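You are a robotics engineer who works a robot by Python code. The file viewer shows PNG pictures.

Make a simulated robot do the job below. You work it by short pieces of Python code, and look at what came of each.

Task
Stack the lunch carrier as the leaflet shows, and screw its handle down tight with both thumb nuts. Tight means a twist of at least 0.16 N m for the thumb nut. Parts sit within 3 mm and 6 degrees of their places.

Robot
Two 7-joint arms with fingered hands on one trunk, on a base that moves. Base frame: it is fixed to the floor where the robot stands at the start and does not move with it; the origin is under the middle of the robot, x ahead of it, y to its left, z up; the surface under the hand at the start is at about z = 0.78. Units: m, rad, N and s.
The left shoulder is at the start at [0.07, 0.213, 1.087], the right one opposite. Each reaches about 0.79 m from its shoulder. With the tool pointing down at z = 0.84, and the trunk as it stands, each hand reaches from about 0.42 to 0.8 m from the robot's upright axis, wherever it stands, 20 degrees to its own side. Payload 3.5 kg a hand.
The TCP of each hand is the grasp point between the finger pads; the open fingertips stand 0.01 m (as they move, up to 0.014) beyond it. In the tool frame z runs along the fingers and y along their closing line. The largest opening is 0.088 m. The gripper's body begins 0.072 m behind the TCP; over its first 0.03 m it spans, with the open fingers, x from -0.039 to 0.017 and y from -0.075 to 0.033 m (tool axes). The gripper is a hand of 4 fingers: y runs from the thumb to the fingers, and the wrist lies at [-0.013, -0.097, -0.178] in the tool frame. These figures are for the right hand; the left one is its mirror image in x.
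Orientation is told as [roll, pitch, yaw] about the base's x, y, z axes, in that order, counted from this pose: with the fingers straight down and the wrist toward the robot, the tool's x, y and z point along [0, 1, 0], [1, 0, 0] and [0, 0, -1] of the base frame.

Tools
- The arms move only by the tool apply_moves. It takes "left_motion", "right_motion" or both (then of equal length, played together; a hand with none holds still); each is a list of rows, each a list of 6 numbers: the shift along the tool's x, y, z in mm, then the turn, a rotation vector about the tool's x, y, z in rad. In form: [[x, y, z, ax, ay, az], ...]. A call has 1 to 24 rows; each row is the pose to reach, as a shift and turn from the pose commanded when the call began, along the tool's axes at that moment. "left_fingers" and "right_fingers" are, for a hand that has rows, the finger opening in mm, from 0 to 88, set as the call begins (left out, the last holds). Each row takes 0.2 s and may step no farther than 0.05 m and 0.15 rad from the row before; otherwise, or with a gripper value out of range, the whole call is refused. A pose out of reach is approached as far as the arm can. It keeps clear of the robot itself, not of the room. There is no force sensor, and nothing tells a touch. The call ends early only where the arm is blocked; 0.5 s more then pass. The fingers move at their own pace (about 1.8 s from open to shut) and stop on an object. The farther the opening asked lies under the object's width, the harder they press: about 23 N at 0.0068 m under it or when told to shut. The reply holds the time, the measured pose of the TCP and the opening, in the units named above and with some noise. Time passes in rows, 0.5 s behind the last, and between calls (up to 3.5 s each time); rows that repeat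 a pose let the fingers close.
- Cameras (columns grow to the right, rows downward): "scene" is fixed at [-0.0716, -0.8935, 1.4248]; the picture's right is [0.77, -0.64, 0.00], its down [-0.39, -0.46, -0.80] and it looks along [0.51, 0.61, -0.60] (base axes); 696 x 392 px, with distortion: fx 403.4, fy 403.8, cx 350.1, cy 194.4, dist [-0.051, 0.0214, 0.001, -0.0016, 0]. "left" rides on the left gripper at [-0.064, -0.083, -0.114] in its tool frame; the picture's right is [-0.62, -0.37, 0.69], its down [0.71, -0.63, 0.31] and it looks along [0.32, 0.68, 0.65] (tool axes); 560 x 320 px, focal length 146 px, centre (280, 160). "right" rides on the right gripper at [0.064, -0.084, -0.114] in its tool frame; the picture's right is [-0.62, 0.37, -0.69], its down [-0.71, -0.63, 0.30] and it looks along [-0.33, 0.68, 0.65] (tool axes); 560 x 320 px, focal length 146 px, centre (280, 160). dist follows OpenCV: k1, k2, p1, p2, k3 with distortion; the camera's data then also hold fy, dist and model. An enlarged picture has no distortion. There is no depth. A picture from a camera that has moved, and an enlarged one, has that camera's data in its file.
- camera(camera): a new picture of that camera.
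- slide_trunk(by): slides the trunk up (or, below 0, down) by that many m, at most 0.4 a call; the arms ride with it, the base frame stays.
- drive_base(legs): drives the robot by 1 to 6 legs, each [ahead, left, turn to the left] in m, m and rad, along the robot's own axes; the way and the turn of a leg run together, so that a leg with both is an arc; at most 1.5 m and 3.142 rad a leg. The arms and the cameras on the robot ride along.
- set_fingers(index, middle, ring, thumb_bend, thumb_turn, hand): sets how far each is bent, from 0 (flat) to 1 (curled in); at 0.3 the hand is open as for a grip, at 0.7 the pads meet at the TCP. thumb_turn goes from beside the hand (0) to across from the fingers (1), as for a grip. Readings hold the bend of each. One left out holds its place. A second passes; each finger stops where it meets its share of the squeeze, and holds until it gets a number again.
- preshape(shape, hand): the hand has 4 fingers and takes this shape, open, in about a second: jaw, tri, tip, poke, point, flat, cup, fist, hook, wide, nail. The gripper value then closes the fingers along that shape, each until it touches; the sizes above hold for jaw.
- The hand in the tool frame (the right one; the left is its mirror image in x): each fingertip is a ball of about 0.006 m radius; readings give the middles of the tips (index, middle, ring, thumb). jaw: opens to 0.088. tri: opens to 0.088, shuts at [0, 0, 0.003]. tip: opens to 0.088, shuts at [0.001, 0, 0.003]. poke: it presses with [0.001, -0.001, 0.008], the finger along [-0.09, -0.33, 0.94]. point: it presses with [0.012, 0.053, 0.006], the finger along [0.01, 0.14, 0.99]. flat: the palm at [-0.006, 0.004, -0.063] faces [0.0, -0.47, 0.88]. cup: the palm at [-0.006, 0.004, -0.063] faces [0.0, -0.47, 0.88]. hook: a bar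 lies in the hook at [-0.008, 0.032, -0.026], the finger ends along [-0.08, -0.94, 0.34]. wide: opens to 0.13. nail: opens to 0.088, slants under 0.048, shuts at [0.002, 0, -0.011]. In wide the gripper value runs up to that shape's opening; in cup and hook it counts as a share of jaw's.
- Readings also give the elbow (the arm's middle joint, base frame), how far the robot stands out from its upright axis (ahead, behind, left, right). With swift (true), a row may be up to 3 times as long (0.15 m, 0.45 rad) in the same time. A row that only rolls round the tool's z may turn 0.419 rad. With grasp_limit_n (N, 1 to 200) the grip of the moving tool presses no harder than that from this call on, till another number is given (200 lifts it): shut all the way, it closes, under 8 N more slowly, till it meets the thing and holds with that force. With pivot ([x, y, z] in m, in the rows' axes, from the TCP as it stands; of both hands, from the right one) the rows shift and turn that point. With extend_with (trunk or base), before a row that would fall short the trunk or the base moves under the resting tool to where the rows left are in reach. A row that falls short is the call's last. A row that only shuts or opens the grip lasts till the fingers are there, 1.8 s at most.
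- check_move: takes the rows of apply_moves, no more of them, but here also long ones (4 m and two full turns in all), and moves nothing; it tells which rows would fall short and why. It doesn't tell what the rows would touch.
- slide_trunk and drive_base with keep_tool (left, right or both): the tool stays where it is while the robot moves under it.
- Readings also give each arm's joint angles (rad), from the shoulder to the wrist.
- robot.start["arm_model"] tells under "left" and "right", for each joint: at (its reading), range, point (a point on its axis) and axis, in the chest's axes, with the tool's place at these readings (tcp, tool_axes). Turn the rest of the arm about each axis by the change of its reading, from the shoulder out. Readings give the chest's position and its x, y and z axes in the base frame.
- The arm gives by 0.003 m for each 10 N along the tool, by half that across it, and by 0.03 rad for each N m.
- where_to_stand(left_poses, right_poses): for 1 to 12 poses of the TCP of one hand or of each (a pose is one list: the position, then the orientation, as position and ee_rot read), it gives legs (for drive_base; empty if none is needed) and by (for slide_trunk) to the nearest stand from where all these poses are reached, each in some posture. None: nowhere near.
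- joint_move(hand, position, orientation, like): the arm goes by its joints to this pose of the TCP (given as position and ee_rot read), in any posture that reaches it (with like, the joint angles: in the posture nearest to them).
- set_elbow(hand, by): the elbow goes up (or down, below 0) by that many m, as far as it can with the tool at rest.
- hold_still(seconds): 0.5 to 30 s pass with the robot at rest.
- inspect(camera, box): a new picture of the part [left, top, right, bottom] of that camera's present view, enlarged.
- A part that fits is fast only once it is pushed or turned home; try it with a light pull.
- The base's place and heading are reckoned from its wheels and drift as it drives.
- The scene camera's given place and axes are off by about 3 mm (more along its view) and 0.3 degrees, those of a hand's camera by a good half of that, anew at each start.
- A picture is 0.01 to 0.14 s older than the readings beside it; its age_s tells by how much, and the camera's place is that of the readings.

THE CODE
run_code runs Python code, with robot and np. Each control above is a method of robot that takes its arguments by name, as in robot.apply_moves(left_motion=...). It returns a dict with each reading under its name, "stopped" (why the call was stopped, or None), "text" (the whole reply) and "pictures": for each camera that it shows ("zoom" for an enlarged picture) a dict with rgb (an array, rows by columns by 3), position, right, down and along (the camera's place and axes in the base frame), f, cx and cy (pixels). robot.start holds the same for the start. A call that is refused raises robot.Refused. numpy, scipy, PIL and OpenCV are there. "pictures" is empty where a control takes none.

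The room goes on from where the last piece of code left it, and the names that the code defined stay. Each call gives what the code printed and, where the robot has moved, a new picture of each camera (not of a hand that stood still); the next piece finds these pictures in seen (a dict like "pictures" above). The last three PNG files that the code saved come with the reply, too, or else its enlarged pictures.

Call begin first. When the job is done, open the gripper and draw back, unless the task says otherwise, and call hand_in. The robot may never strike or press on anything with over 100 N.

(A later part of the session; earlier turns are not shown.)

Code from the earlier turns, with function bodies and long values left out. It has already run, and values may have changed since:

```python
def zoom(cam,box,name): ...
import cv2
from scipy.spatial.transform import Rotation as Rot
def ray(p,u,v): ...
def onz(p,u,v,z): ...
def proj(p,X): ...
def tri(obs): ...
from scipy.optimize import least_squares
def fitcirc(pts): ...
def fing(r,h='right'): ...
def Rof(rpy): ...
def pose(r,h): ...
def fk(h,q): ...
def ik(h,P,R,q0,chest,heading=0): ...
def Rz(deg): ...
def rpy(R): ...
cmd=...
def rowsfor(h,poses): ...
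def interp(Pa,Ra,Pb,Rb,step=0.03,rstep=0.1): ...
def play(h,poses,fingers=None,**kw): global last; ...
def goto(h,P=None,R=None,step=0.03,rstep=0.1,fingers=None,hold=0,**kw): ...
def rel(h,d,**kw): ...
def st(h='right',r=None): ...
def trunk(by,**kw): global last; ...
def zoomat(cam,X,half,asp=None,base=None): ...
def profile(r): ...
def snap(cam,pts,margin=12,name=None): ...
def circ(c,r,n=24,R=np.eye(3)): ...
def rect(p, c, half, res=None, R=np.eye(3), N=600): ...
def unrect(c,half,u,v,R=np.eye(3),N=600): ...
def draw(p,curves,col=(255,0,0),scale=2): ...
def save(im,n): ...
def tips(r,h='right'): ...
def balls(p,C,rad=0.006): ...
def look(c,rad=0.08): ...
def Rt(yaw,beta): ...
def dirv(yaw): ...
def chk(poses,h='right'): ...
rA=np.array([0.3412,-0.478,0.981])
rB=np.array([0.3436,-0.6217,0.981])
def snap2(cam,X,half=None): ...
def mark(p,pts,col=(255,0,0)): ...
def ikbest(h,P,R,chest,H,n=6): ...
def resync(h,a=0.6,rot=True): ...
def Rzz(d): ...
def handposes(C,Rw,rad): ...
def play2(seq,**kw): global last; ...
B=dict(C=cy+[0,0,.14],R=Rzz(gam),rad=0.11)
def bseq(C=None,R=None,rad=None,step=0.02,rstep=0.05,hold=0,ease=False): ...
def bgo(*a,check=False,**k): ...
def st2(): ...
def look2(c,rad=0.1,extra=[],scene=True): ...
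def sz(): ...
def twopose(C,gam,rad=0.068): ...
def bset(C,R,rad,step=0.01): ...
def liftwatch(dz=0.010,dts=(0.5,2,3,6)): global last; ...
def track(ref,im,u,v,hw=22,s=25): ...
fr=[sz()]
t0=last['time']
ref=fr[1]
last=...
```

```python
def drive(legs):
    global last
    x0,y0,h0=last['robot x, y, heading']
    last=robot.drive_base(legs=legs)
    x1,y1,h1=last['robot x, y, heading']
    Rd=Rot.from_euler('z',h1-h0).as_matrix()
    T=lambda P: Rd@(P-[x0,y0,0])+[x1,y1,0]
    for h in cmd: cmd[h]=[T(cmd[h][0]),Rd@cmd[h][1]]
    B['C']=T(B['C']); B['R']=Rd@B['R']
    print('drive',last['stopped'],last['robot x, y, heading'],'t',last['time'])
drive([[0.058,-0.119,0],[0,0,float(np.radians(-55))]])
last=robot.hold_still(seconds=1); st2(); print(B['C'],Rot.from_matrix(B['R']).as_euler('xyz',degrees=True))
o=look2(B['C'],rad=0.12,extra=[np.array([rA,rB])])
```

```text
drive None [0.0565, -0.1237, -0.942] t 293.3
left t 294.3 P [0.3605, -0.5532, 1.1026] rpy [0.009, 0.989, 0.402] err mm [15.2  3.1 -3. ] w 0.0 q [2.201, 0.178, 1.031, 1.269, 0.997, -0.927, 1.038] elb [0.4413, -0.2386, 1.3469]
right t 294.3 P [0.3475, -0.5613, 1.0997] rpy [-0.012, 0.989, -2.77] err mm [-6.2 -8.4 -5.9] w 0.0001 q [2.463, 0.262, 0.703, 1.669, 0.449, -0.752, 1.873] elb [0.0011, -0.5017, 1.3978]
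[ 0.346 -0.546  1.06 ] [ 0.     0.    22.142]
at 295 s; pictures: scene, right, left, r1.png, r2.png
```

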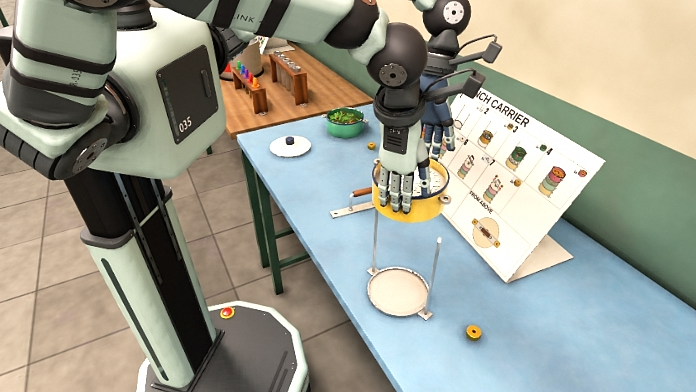

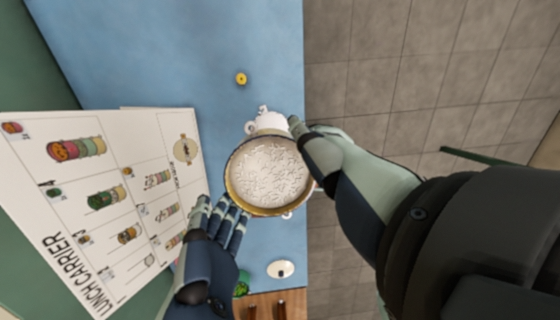

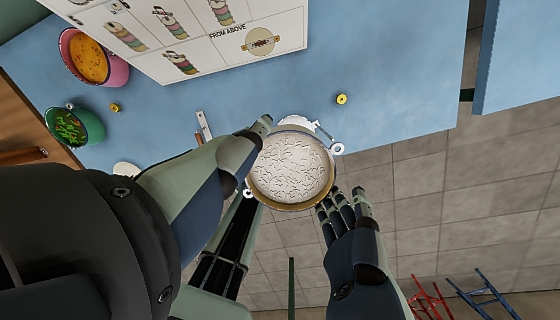

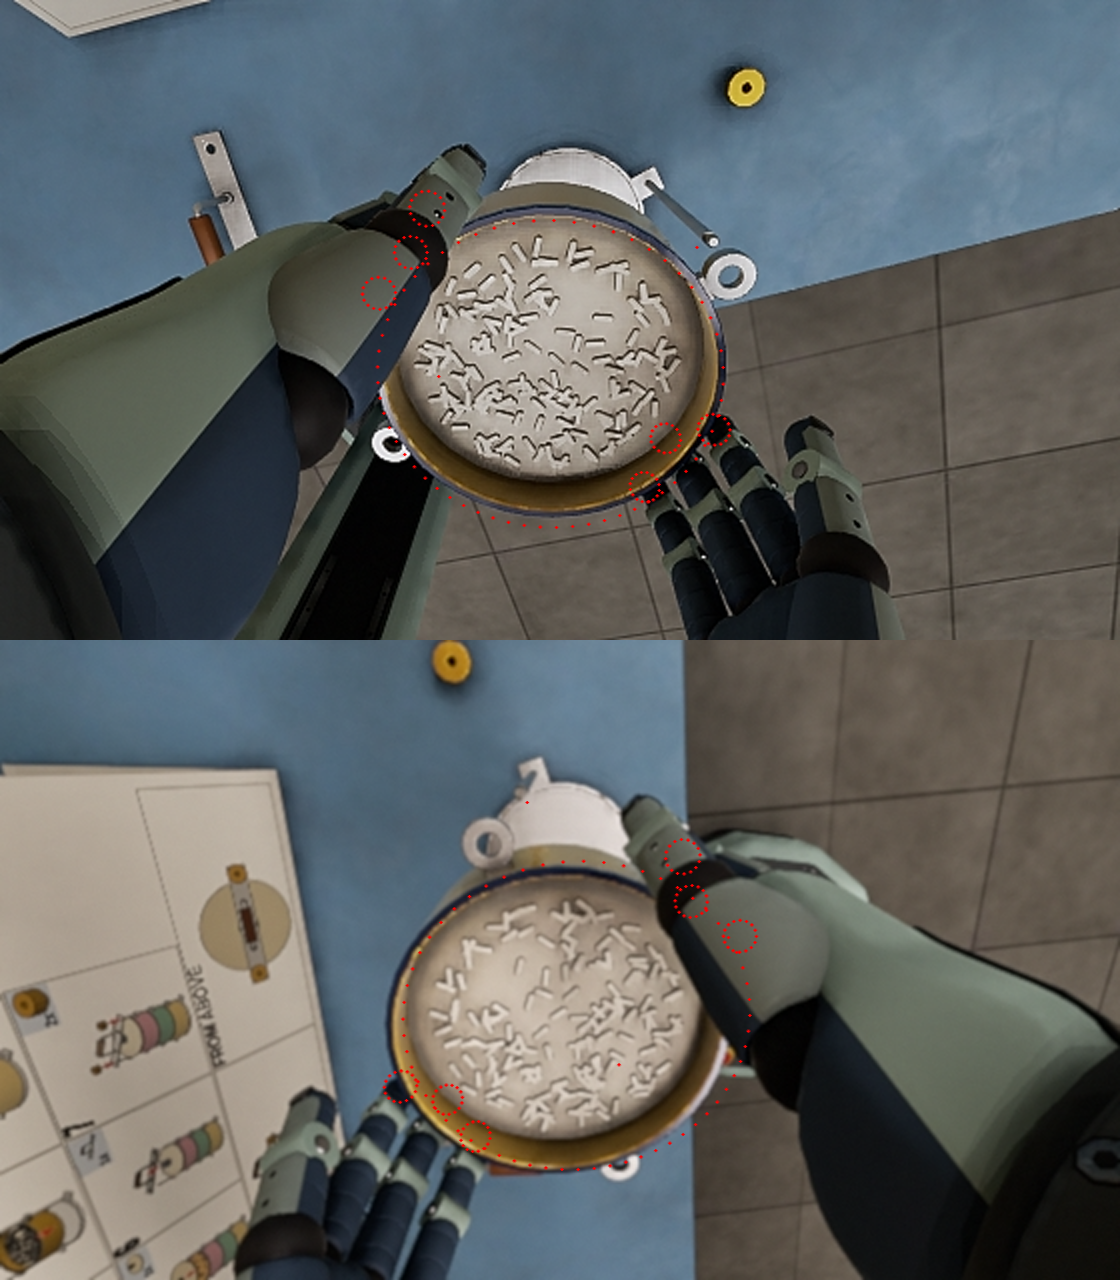

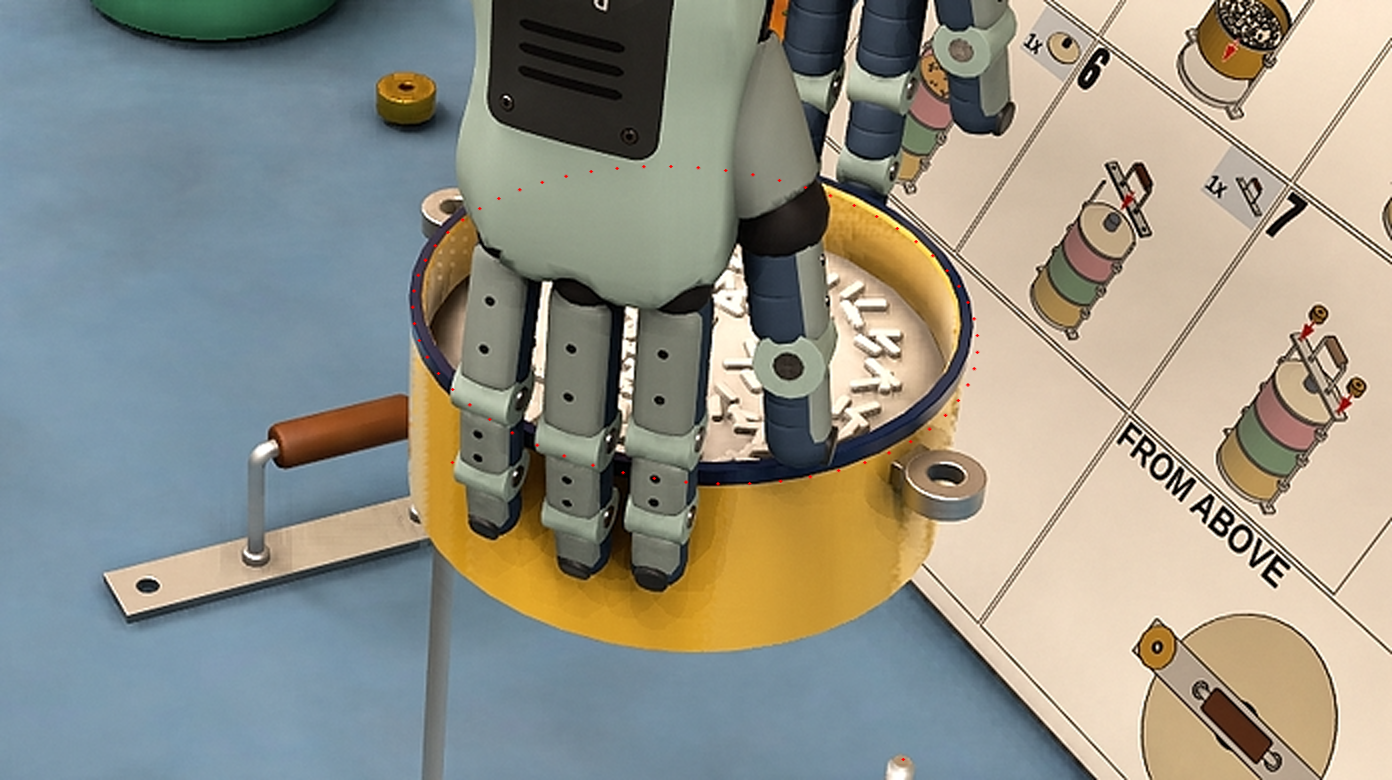

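```python
fing(last,'left'); fing(last)
last=robot.hold_still(seconds=0.5); st2(); fing(last,'left'); fing(last)
o=look2(B['C'],rad=0.10,extra=[np.array([rA,rB])])
```

```text
flat 0.0 [0.0, 0.03, 0.01, 0.71, 0.0] [[-0.0105, 0.0811, -0.0209], [0.0091, 0.0856, -0.0131], [0.0272, 0.0801, -0.0169], [-0.0335, 0.0472, -0.0398]]
flat 0.0001 [0.0, 0.04, 0.01, 0.71, 0.0] [[0.0093, 0.0812, -0.0211], [-0.0087, 0.0838, -0.0114], [-0.0292, 0.0818, -0.0205], [0.0343, 0.0474, -0.0405]]
left t 295.1 P [0.3602, -0.552, 1.1037] rpy [0.01, 0.994, 0.402] err mm [14.9  4.3 -1.9] w 0.0 q [2.197, 0.18, 1.035, 1.271, 0.993, -0.927, 1.04] elb [0.4405, -0.2398, 1.3456]
right t 295.1 P [0.3488, -0.5615, 1.1003] rpy [-0.01, 0.993, -2.769] err mm [-4.9 -8.6 -5.3] w 0.0001 q [2.461, 0.264, 0.707, 1.669, 0.445, -0.747, 1.873] elb [-0.0025, -0.5028, 1.3965]
flat 0.0 [0.0, 0.02, 0.01, 0.71, 0.0] [[-0.0105, 0.0811, -0.0209], [0.0091, 0.0869, -0.0137], [0.0272, 0.0801, -0.0169], [-0.0335, 0.0472, -0.0398]]
flat 0.0001 [0.0, 0.03, 0.01, 0.71, 0.0] [[0.0097, 0.0817, -0.0214], [-0.0083, 0.0858, -0.0129], [-0.0292, 0.0818, -0.0205], [0.0343, 0.0474, -0.0405]]
at 296 s; pictures: scene, r1.png, r2.png
```

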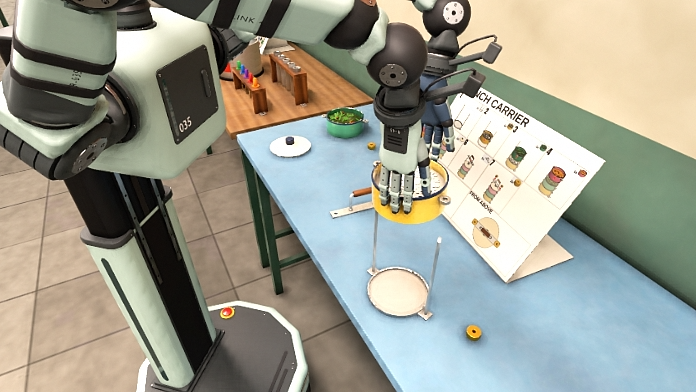

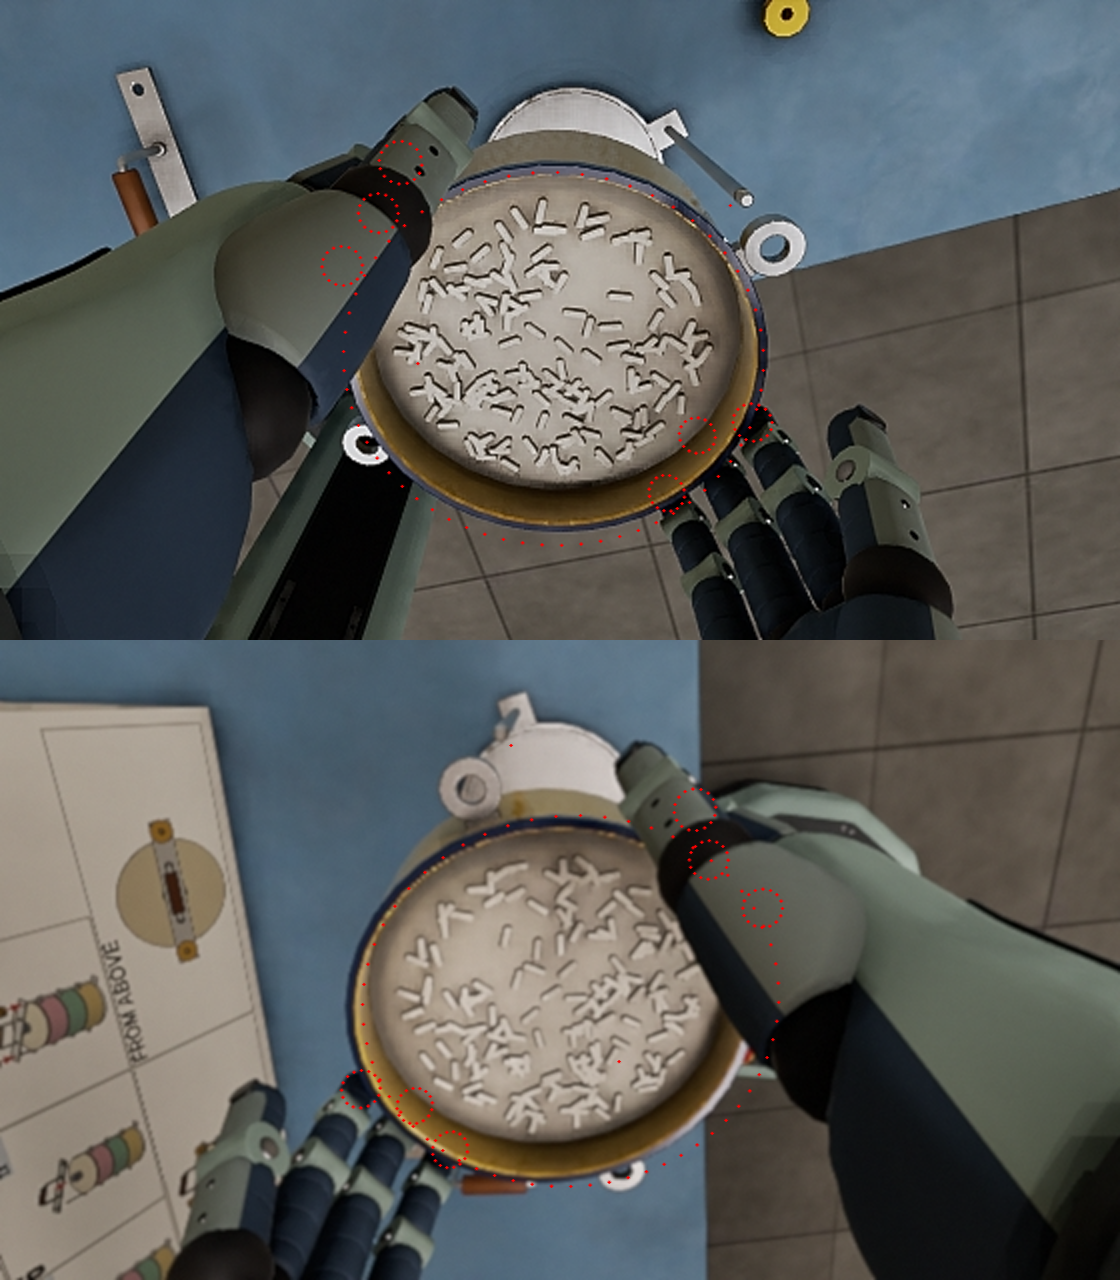

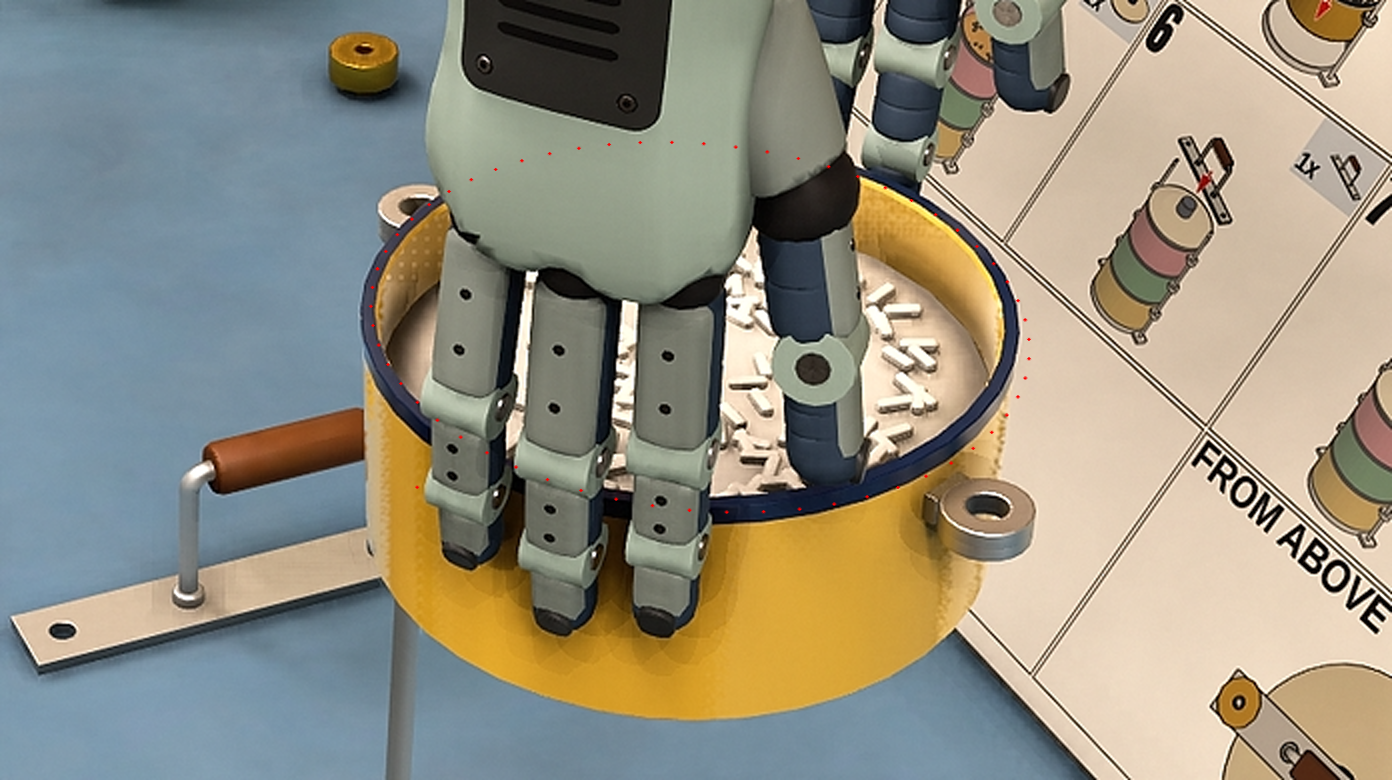

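```python
def fh(r,h): 
    t=np.array(r[h+'_fingertips'])[:3]; return ((0.5*t[:,1]-0.866*t[:,2])*1000).round(1)
box=[362,150,462,230]
ref=sz(); frs=[ref]
for i in range(8):
    last=robot.hold_still(seconds=0.5); im=sz(); frs.append(im)
    print(last['time'],fh(last,'left'),fh(last,'right'),last['left_ee_rot'][1],last['right_ee_rot'][1],((pose(last,'left')[0]-cmd['left'][0])*1000).round(0),((pose(last,'right')[0]-cmd['right'][0])*1000).round(0),track(ref,im,510,243))
save(np.vstack([np.hstack([frs[0],frs[3]]),np.hstack([frs[6],frs[8]])]),'r3.png')
```

```text
296.1 [58.6 49.6 58.1] [59.9 49.4 58.7] 1.008 1.01 [11.  5. -2.] [-2. -6. -3.] [6.2  9.71 0.16]
297.4 [58.6 58.3 59. ] [59.9 58.7 58.7] 1.01 1.01 [12.  3. -1.] [-4. -7. -4.] [3.27 2.11 0.13]
298.0 [58.6 58.3 59. ] [59.9 58.7 58.7] 1.01 1.01 [12.  3. -1.] [-3. -7. -4.] [-0.46  1.93  0.13]
298.5 [58.6 58.3 59. ] [59.9 58.7 58.7] 1.01 1.01 [12.  3. -1.] [-3. -7. -4.] [3.96 3.55 0.12]
299.1 [58.6 58.3 59. ] [59.9 58.7 58.7] 1.01 1.01 [12.  3. -1.] [-3. -7. -4.] [3.89 7.09 0.15]
299.6 [58.6 58.3 59. ] [59.9 58.7 58.7] 1.01 1.01 [12.  3. -1.] [-3. -7. -4.] [5.07 5.27 0.15]
300.1 [58.6 58.3 59. ] [59.9 58.7 58.7] 1.01 1.01 [12.  3. -1.] [-3. -7. -4.] [3.53 6.07 0.13]
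300.6 [58.6 58.3 59. ] [59.9 58.7 58.7] 1.01 1.01 [12.  3. -1.] [-3. -7. -4.] [5.01 6.74 0.13]
at 301 s; pictures: scene, r3.png
```

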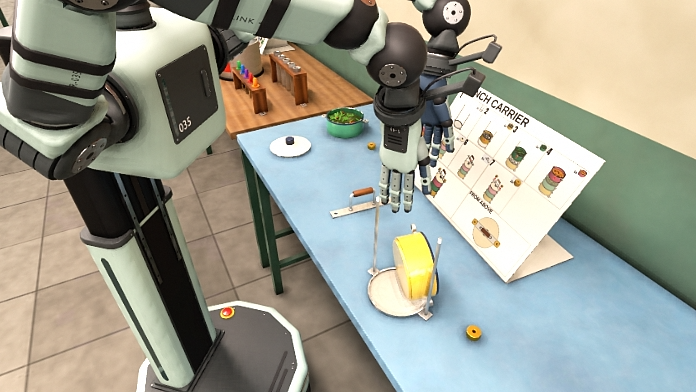

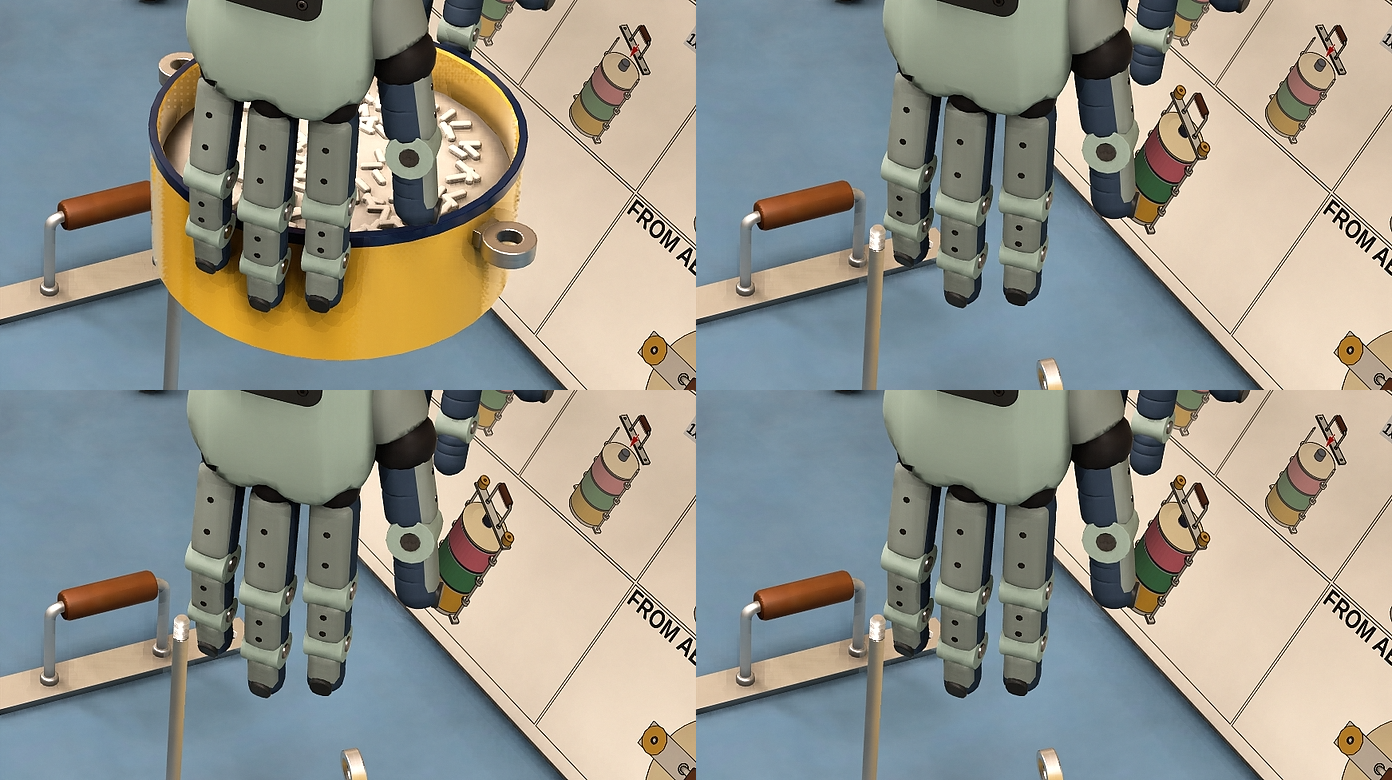

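```python
for h in cmd: cmd[h]=list(pose(last,h))
c=np.array([0.36,-0.56,0.85])
s=zoomat('scene',c,55); save(s['rgb'],'r1.png')
l=snap('left',circ(c,.13),margin=5); r_=snap('right',circ(c,.13),margin=5)
save(cv2.resize(np.vstack([l['rgb'],r_['rgb']]),None,fx=2,fy=2,interpolation=cv2.INTER_CUBIC),'r2.png')
save(np.vstack([robot.camera(camera=k)['pictures'][k]['rgb'] for k in ('left','right')]),'r3.png')
```

```text
at 301 s; pictures: r1.png, r2.png, r3.png
```

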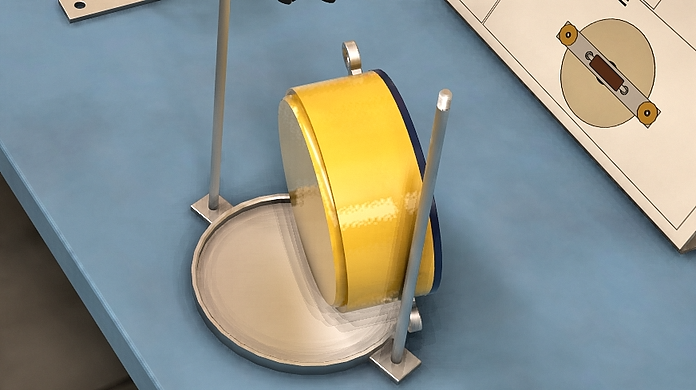

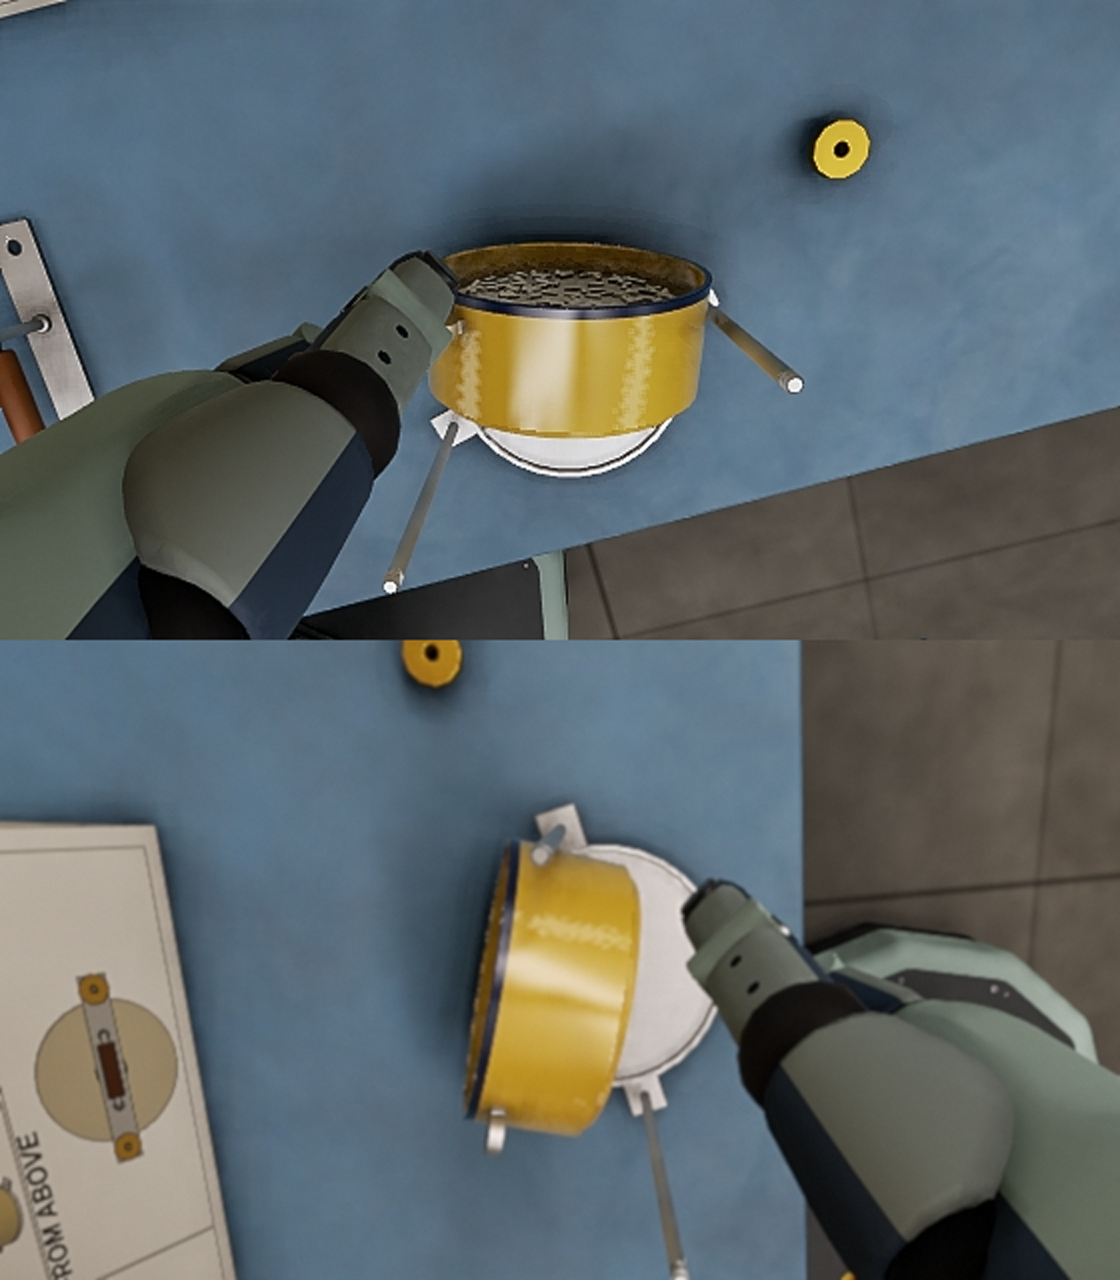

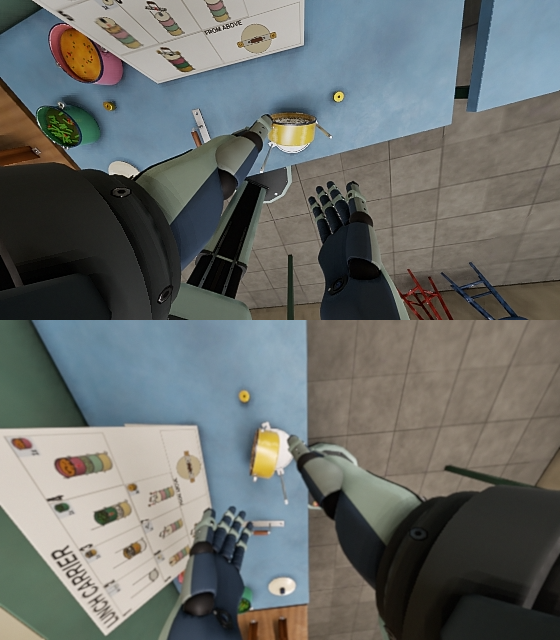

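```python
def uv2(u,v,k=2): return ((u+.5)/k-.5,(v+.5)/k-.5)
print('B tip',tri([(l,*uv2(795,384)),(r_,*uv2(540,857-640))]))
print('A tip',tri([(l,*uv2(390,586)),(r_,*uv2(679,1272-640))]))
print('A base',tri([(l,*uv2(455,426)),(r_,*uv2(646,1097-640))]))
print('nut',tri([(l,*uv2(842,149)),(r_,*uv2(431,652-640))]))
print('scene tipB',onz(s,445,95,.981),'baseA',onz(s,213,208,.784),'baseB',onz(s,397,360,.784))
def circle_dist(p,uvs,c,n,rad):
    a=np.cross(n,[0.1,0.2,1]); a/=np.linalg.norm(a); C=proj(p,circ(c,rad,720,np.c_[a,np.cross(n,a),n]))
    return [np.min(np.linalg.norm(C-np.array(x),axis=1)) for x in uvs]
Lrim=[uv2(*x) for x in [(712,283),(580,242),(500,246),(660,254),(580,314),(500,309),(660,308)]]
Rrim=[uv2(x[0],x[1]-640) for x in [(513,842),(510,930),(497,1020),(470,1115)]]
Rbot=[uv2(x[0],x[1]-640) for x in [(636,895),(635,970),(621,1050),(600,1110)]]
Lbot=[uv2(*x) for x in [(570,437),(500,431),(640,430),(690,411)]]
def res(x):
    c=x[:3]; n=np.array([np.cos(x[3])*np.cos(x[4]),np.sin(x[3])*np.cos(x[4]),np.sin(x[4])])
    return np.r_[circle_dist(l,Lrim,c,n,.062),circle_dist(r_,Rrim,c,n,.062),circle_dist(r_,Rbot,c-.05*n,n,.062),circle_dist(l,Lbot,c-.05*n,n,.062)]
f=least_squares(res,[0.41,-0.55,0.85,0.35,0.05],diff_step=None,x_scale=[.01,.01,.01,.1,.1],jac='3-point'); print(f.x,np.degrees(f.x[3:]),f.fun.round(1))
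x=f.x; cR=x[:3]; nn=np.array([np.cos(x[3])*np.cos(x[4]),np.sin(x[3])*np.cos(x[4]),np.sin(x[4])]); a=np.cross(nn,[0,0,1]); a/=np.linalg.norm(a); Rn=np.c_[a,np.cross(nn,a),nn]
cs=[circ(cR,.062,60,Rn),circ(cR-.05*nn,.062,60,Rn)]
save(np.vstack([draw(l,cs),draw(r_,cs)]),'r1.png'); save(draw(s,cs),'r2.png')
print('upper lug',tri([(r_,*uv2(496,1135-640)),(s,352,55)]))
```

```text
B tip (array([ 0.3448, -0.6288,  0.9872]), [array([-1.9,  2.1]), array([-2. , -2.3])])
A tip (array([ 0.3431, -0.4876,  0.9821]), [array([ 0.5, -0.7]), array([0.5, 0.7])])
A base (array([ 0.3438, -0.4887,  0.7969]), [array([-0.9,  1.3]), array([-1. , -1.2])])
nut (array([ 0.3748, -0.7135,  0.805 ]), [array([-1.1,  1.2]), array([-1.1, -1.4])])
scene tipB [ 0.3406 -0.6243  0.981 ] baseA [ 0.3395 -0.4797  0.784 ] baseB [ 0.3421 -0.6238  0.784 ]
[ 0.3911 -0.581   0.8499 -0.5085  0.143 ] [-29.1362   8.1961] [0.5 0.4 0.2 0.9 1.3 1.3 0.4 0.7 1.4 1.4 0.7 1.3 0.5 0.9 0.6 0.5 0.1 0.3 1.2]
upper lug (array([ 0.402 , -0.5233,  0.8999]), [array([2.2, 2.1]), array([4.3, 1.7])])
at 301 s; pictures: r1.png, r2.png
```

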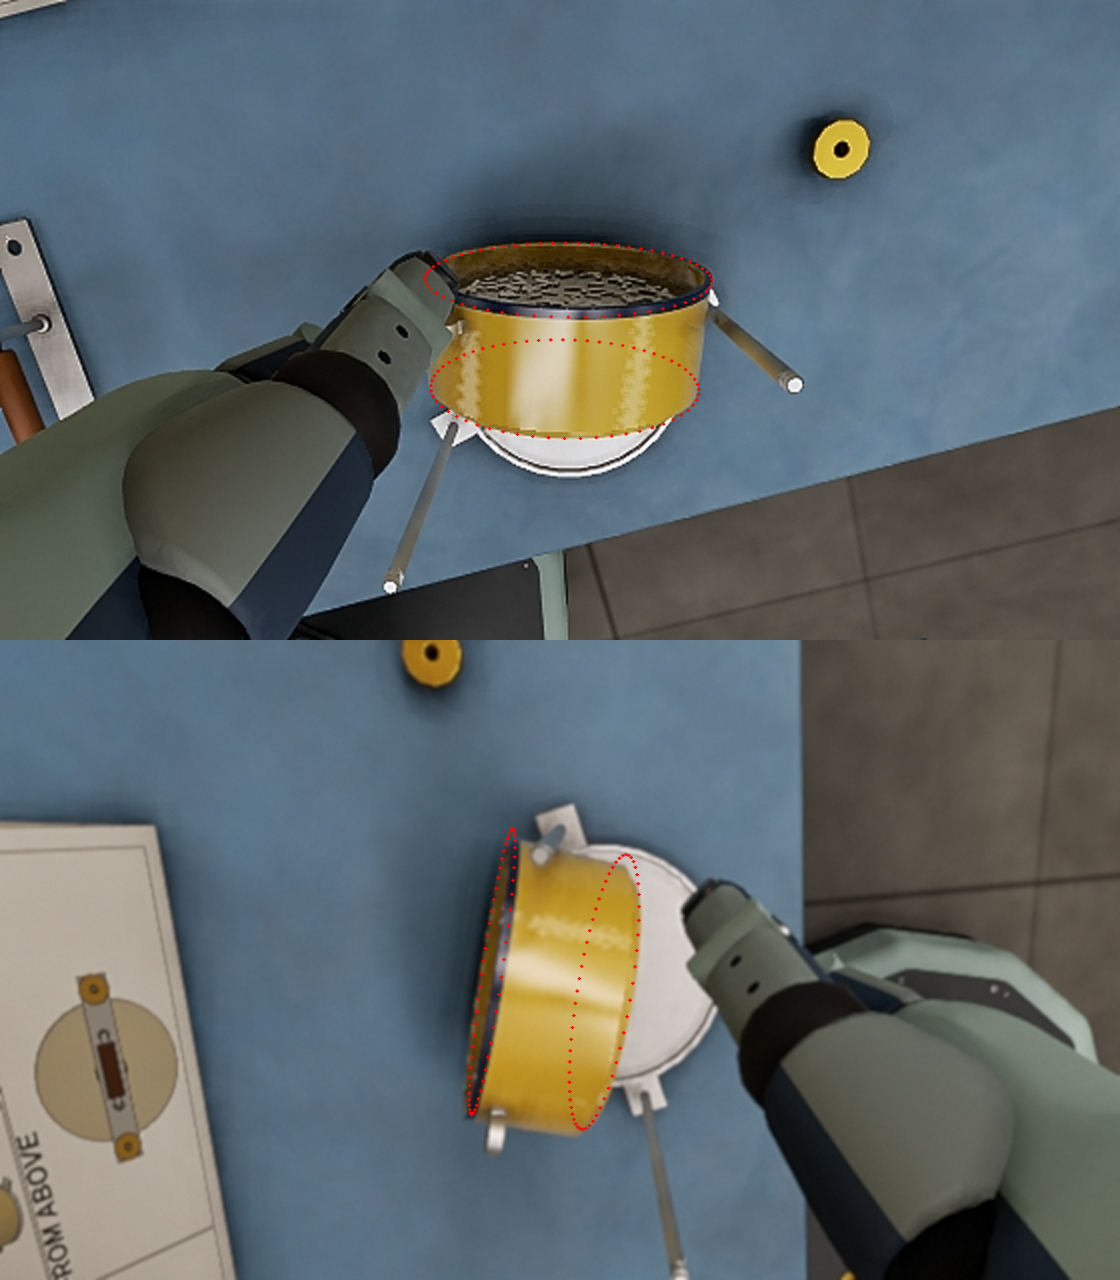

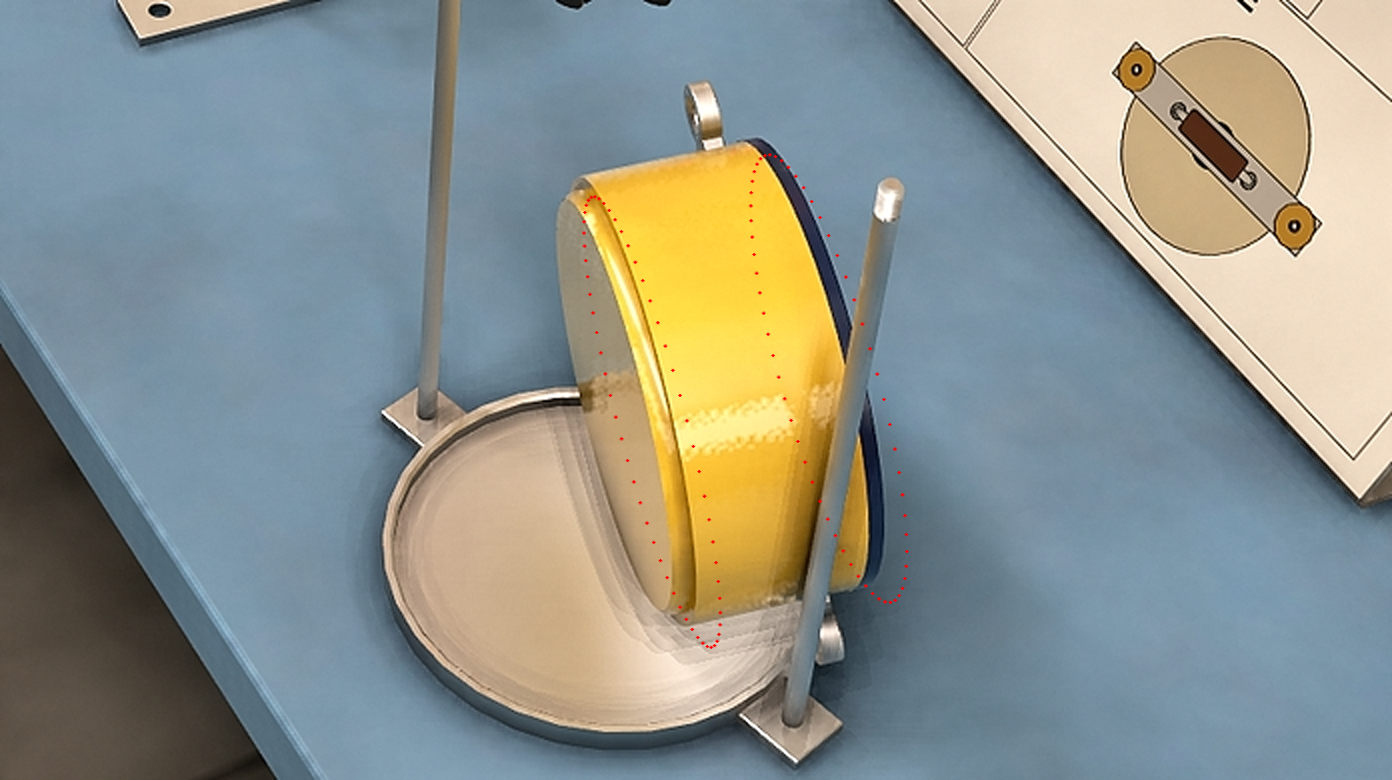

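```python
def bimargin(C,g,chest,H,zs):
    m=9
    for z in zs:
        tp=twopose([C[0],C[1],z],g,0.068)
        for h in tp:
            q,e,mm=ikbest(h,*tp[h],np.array(chest),np.radians(H),n=2)
            m=min(m,mm if e<0.001 else -e*10)
    return round(m,2)
for bx,by,H in ((0.0565,-0.124,-54),(0.05,-0.15,-40),(0.04,-0.2,-30),(0.06,-0.22,-25),(0.08,-0.2,-35)):
    ch=[bx,by,1.186]
    print((bx,by,H),'frame',bimargin([.343,-.555],21,ch,H,(.835,1.05)),
      [(C,[bimargin(C,H+g,ch,H,(.835,)) for g in (70,100)]) for C in ((.45,-.15),(.50,-.17),(.50,-.40))])
```

```text
(0.0565, -0.124, -54) frame 0.51 [((0.45, -0.15), [np.float64(-0.27), np.float64(-0.13)]), ((0.5, -0.17), [np.float64(-0.36), np.float64(-0.29)]), ((0.5, -0.4), [np.float64(0.24), np.float64(0.11)])]
(0.05, -0.15, -40) frame 0.21 [((0.45, -0.15), [np.float64(0.06), np.float64(0.04)]), ((0.5, -0.17), [np.float64(0.03), np.float64(0.03)]), ((0.5, -0.4), [np.float64(0.49), np.float64(0.39)])]
(0.04, -0.2, -30) frame 0.12 [((0.45, -0.15), [np.float64(0.03), np.float64(0.07)]), ((0.5, -0.17), [np.float64(0.04), np.float64(0.04)]), ((0.5, -0.4), [np.float64(0.64), np.float64(0.49)])]
(0.06, -0.22, -25) frame 0.03 [((0.45, -0.15), [np.float64(0.07), np.float64(0.12)]), ((0.5, -0.17), [np.float64(0.1), np.float64(0.12)]), ((0.5, -0.4), [np.float64(0.63), np.float64(0.59)])]
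(0.08, -0.2, -35) frame 0.03 [((0.45, -0.15), [np.float64(0.03), np.float64(0.04)]), ((0.5, -0.17), [np.float64(0.03), np.float64(0.03)]), ((0.5, -0.4), [np.float64(0.64), np.float64(0.48)])]
at 301 s; pictures: none, as the robot has not moved
```

```python
PL=np.array([0.56,-0.16,1.14])
print(chk([(PL,cmd['left'][1])],'left'))
goto('left',PL,step=0.03); resync('left')
rel('right',[0,0,0.03])
last=robot.preshape(shape='jaw',hand='right')
yawb=-29.1
Gb=np.array([0.360,-0.5637,0.894])+Rz(yawb)@np.array([0.003,0,0])
print(chk([(Gb+[0,0,.2],Rz(yawb)),(Gb,Rz(yawb))]))
goto('right',Gb+[0,0,.2],Rz(yawb),rstep=0.1,hold=2); st(); resync('right')
goto('right',Gb+[0,0,.07],Rz(yawb),step=0.02,hold=3); st(); resync('right')
r_=snap('right',np.r_[circ(cR,.08,24,Rn),circ(cR-.05*nn,.07,24,Rn)],margin=8)
s=zoomat('scene',np.array([0.36,-0.56,0.90]),60)
save(draw(r_,cs+balls(r_,tips(last))),'r1.png'); save(s['rgb'],'r2.png')
```

```text
every row is in reach
every row is in reach
right t 314.6 P [0.3627, -0.5607, 1.094] rpy [-0.003, -0.004, -0.504] err mm [1.2 0.4 0. ] w 0.0825 q [2.709, -0.169, 0.318, 1.799, -0.059, -0.229, -0.042] elb [0.0616, -0.3922, 1.4356]
right t 317.0 P [0.3611, -0.5611, 0.9643] rpy [-0.003, -0.004, -0.504] err mm [-0.4 -0.   0.3] w 0.0825 q [2.389, -0.188, 0.326, 1.836, 0.03, 0.112, -0.108] elb [0.1077, -0.4431, 1.3786]
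at 317 s; pictures: scene, right, left, r1.png, r2.png
```

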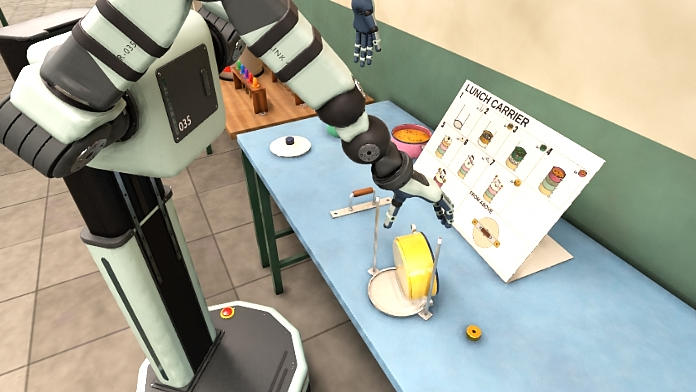

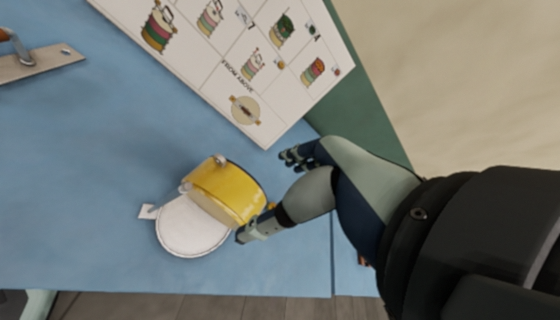

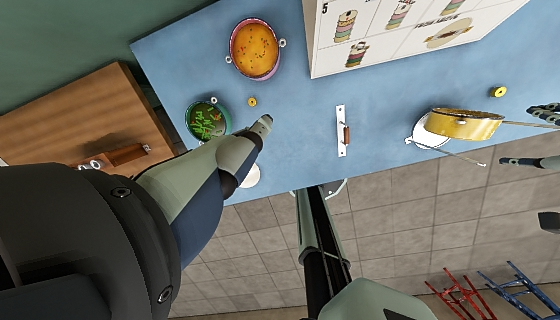

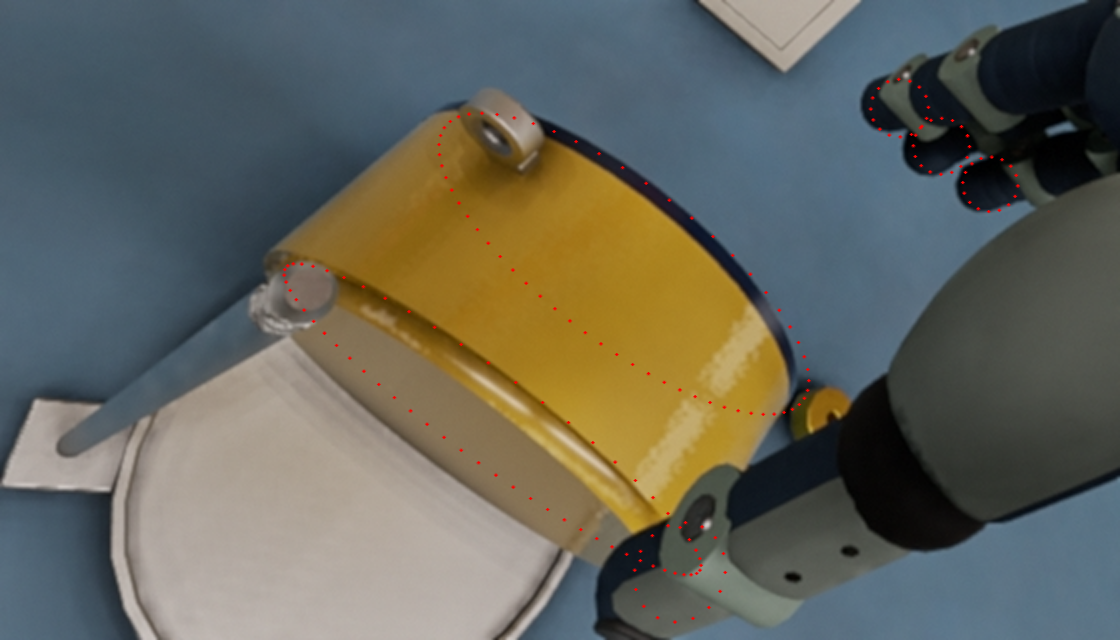

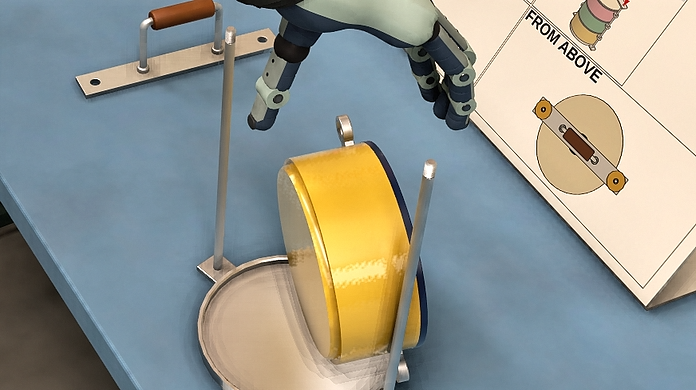

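```python
Gb=Gb+Rz(yawb)@np.array([0.004,-0.002,0])
goto('right',Gb+[0,0,.03],step=0.015); goto('right',Gb,step=0.008,hold=2); st()
s0=zoomat('scene',np.array([0.36,-0.56,0.90]),50)
goto('right',fingers=30,hold=10,grasp_limit_n=200); fing(last); st()
s=zoomat('scene',np.array([0.36,-0.56,0.90]),50)
save(np.vstack([s0['rgb'],s['rgb']]),'r2.png')
l=snap('left',circ(np.array([0.36,-0.56,0.88]),.09),margin=12,name='r1.png')
```

```text
right t 319.2 P [0.3615, -0.5559, 0.8948] rpy [-0.003, -0.004, -0.504] err mm [-0.2  0.7  0.8] w 0.0825 q [2.187, -0.188, 0.339, 1.785, 0.087, 0.253, -0.152] elb [0.1288, -0.4689, 1.3309]
jaw 0.04 [0.44, 0.52, 0.5, 0.56, 1.0] [[0.0052, 0.0351, 0.0039], [-0.0092, 0.0257, 0.002], [-0.0232, 0.028, -0.0002], [0.0006, -0.0229, 0.0016]]
right t 322.8 P [0.3604, -0.556, 0.8939] rpy [-0.003, 0.006, -0.507] err mm [-1.3  0.6 -0.1] w 0.04 q [2.185, -0.19, 0.339, 1.78, 0.089, 0.243, -0.15] elb [0.1288, -0.4689, 1.3309]
at 323 s; pictures: scene, right, r2.png, r1.png
```

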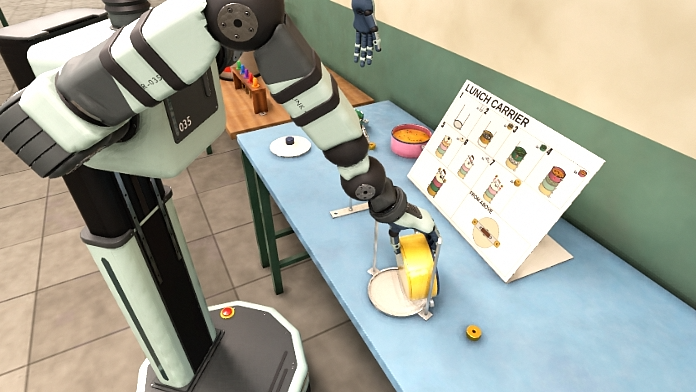

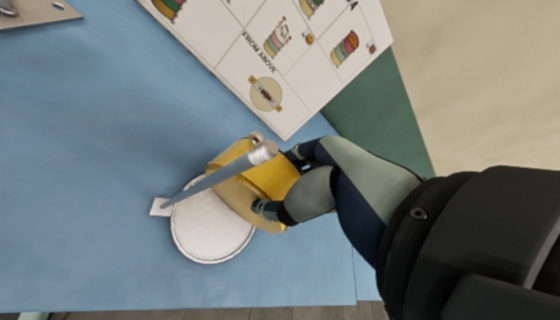

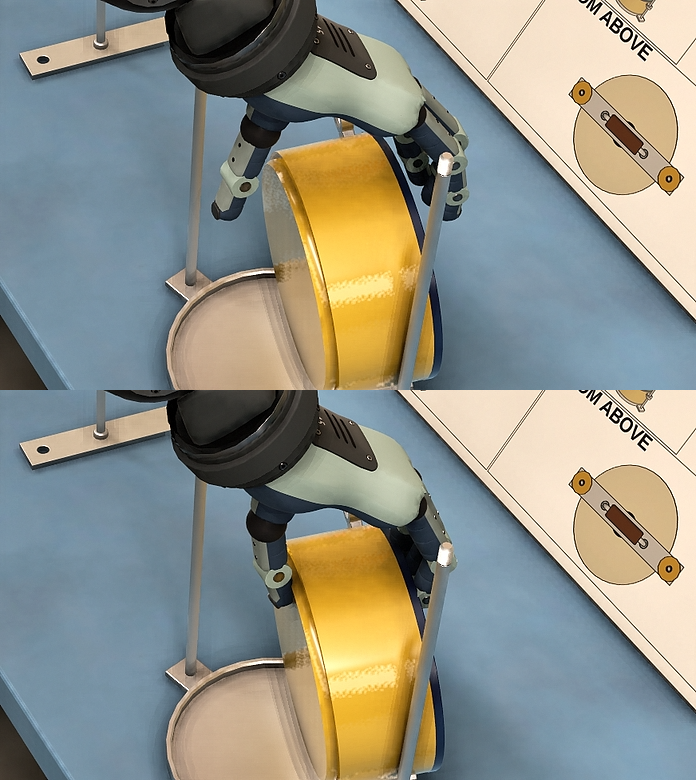

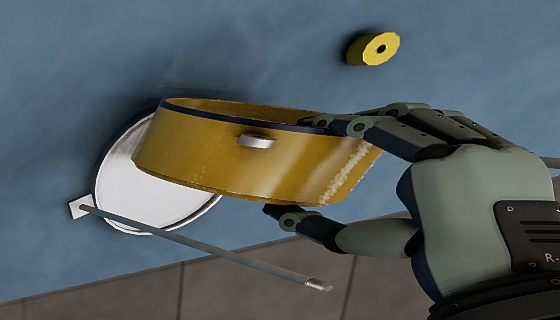

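```python
goto('right',Gb+Rz(yawb)@np.array([0.004,0,0])+[0,0,.02],step=0.004,hold=2); st(); fing(last)
s0=zoomat('scene',np.array([0.36,-0.56,0.88]),55)
last=robot.hold_still(seconds=3); fing(last)
s=zoomat('scene',np.array([0.36,-0.56,0.88]),55)
save(np.vstack([s0['rgb'],s['rgb']]),'r2.png')
l=snap('left',circ(np.array([0.36,-0.56,0.90]),.09),margin=12,name='r1.png')
```

```text
right t 324.5 P [0.3626, -0.5524, 0.9144] rpy [0.0, 0.001, -0.504] err mm [-1.   0.7  0.4] w 0.04 q [2.243, -0.187, 0.36, 1.806, 0.098, 0.213, -0.134] elb [0.1233, -0.4647, 1.345]
jaw 0.04 [0.44, 0.52, 0.5, 0.56, 1.0] [[0.0046, 0.0346, 0.0035], [-0.0092, 0.0257, 0.002], [-0.0232, 0.028, -0.0002], [0.0006, -0.0229, 0.0016]]
jaw 0.04 [0.44, 0.52, 0.5, 0.56, 1.0] [[0.0046, 0.0346, 0.0035], [-0.0092, 0.0257, 0.002], [-0.0232, 0.028, -0.0002], [0.0006, -0.0229, 0.0016]]
at 328 s; pictures: scene, right, r2.png, r1.png
```

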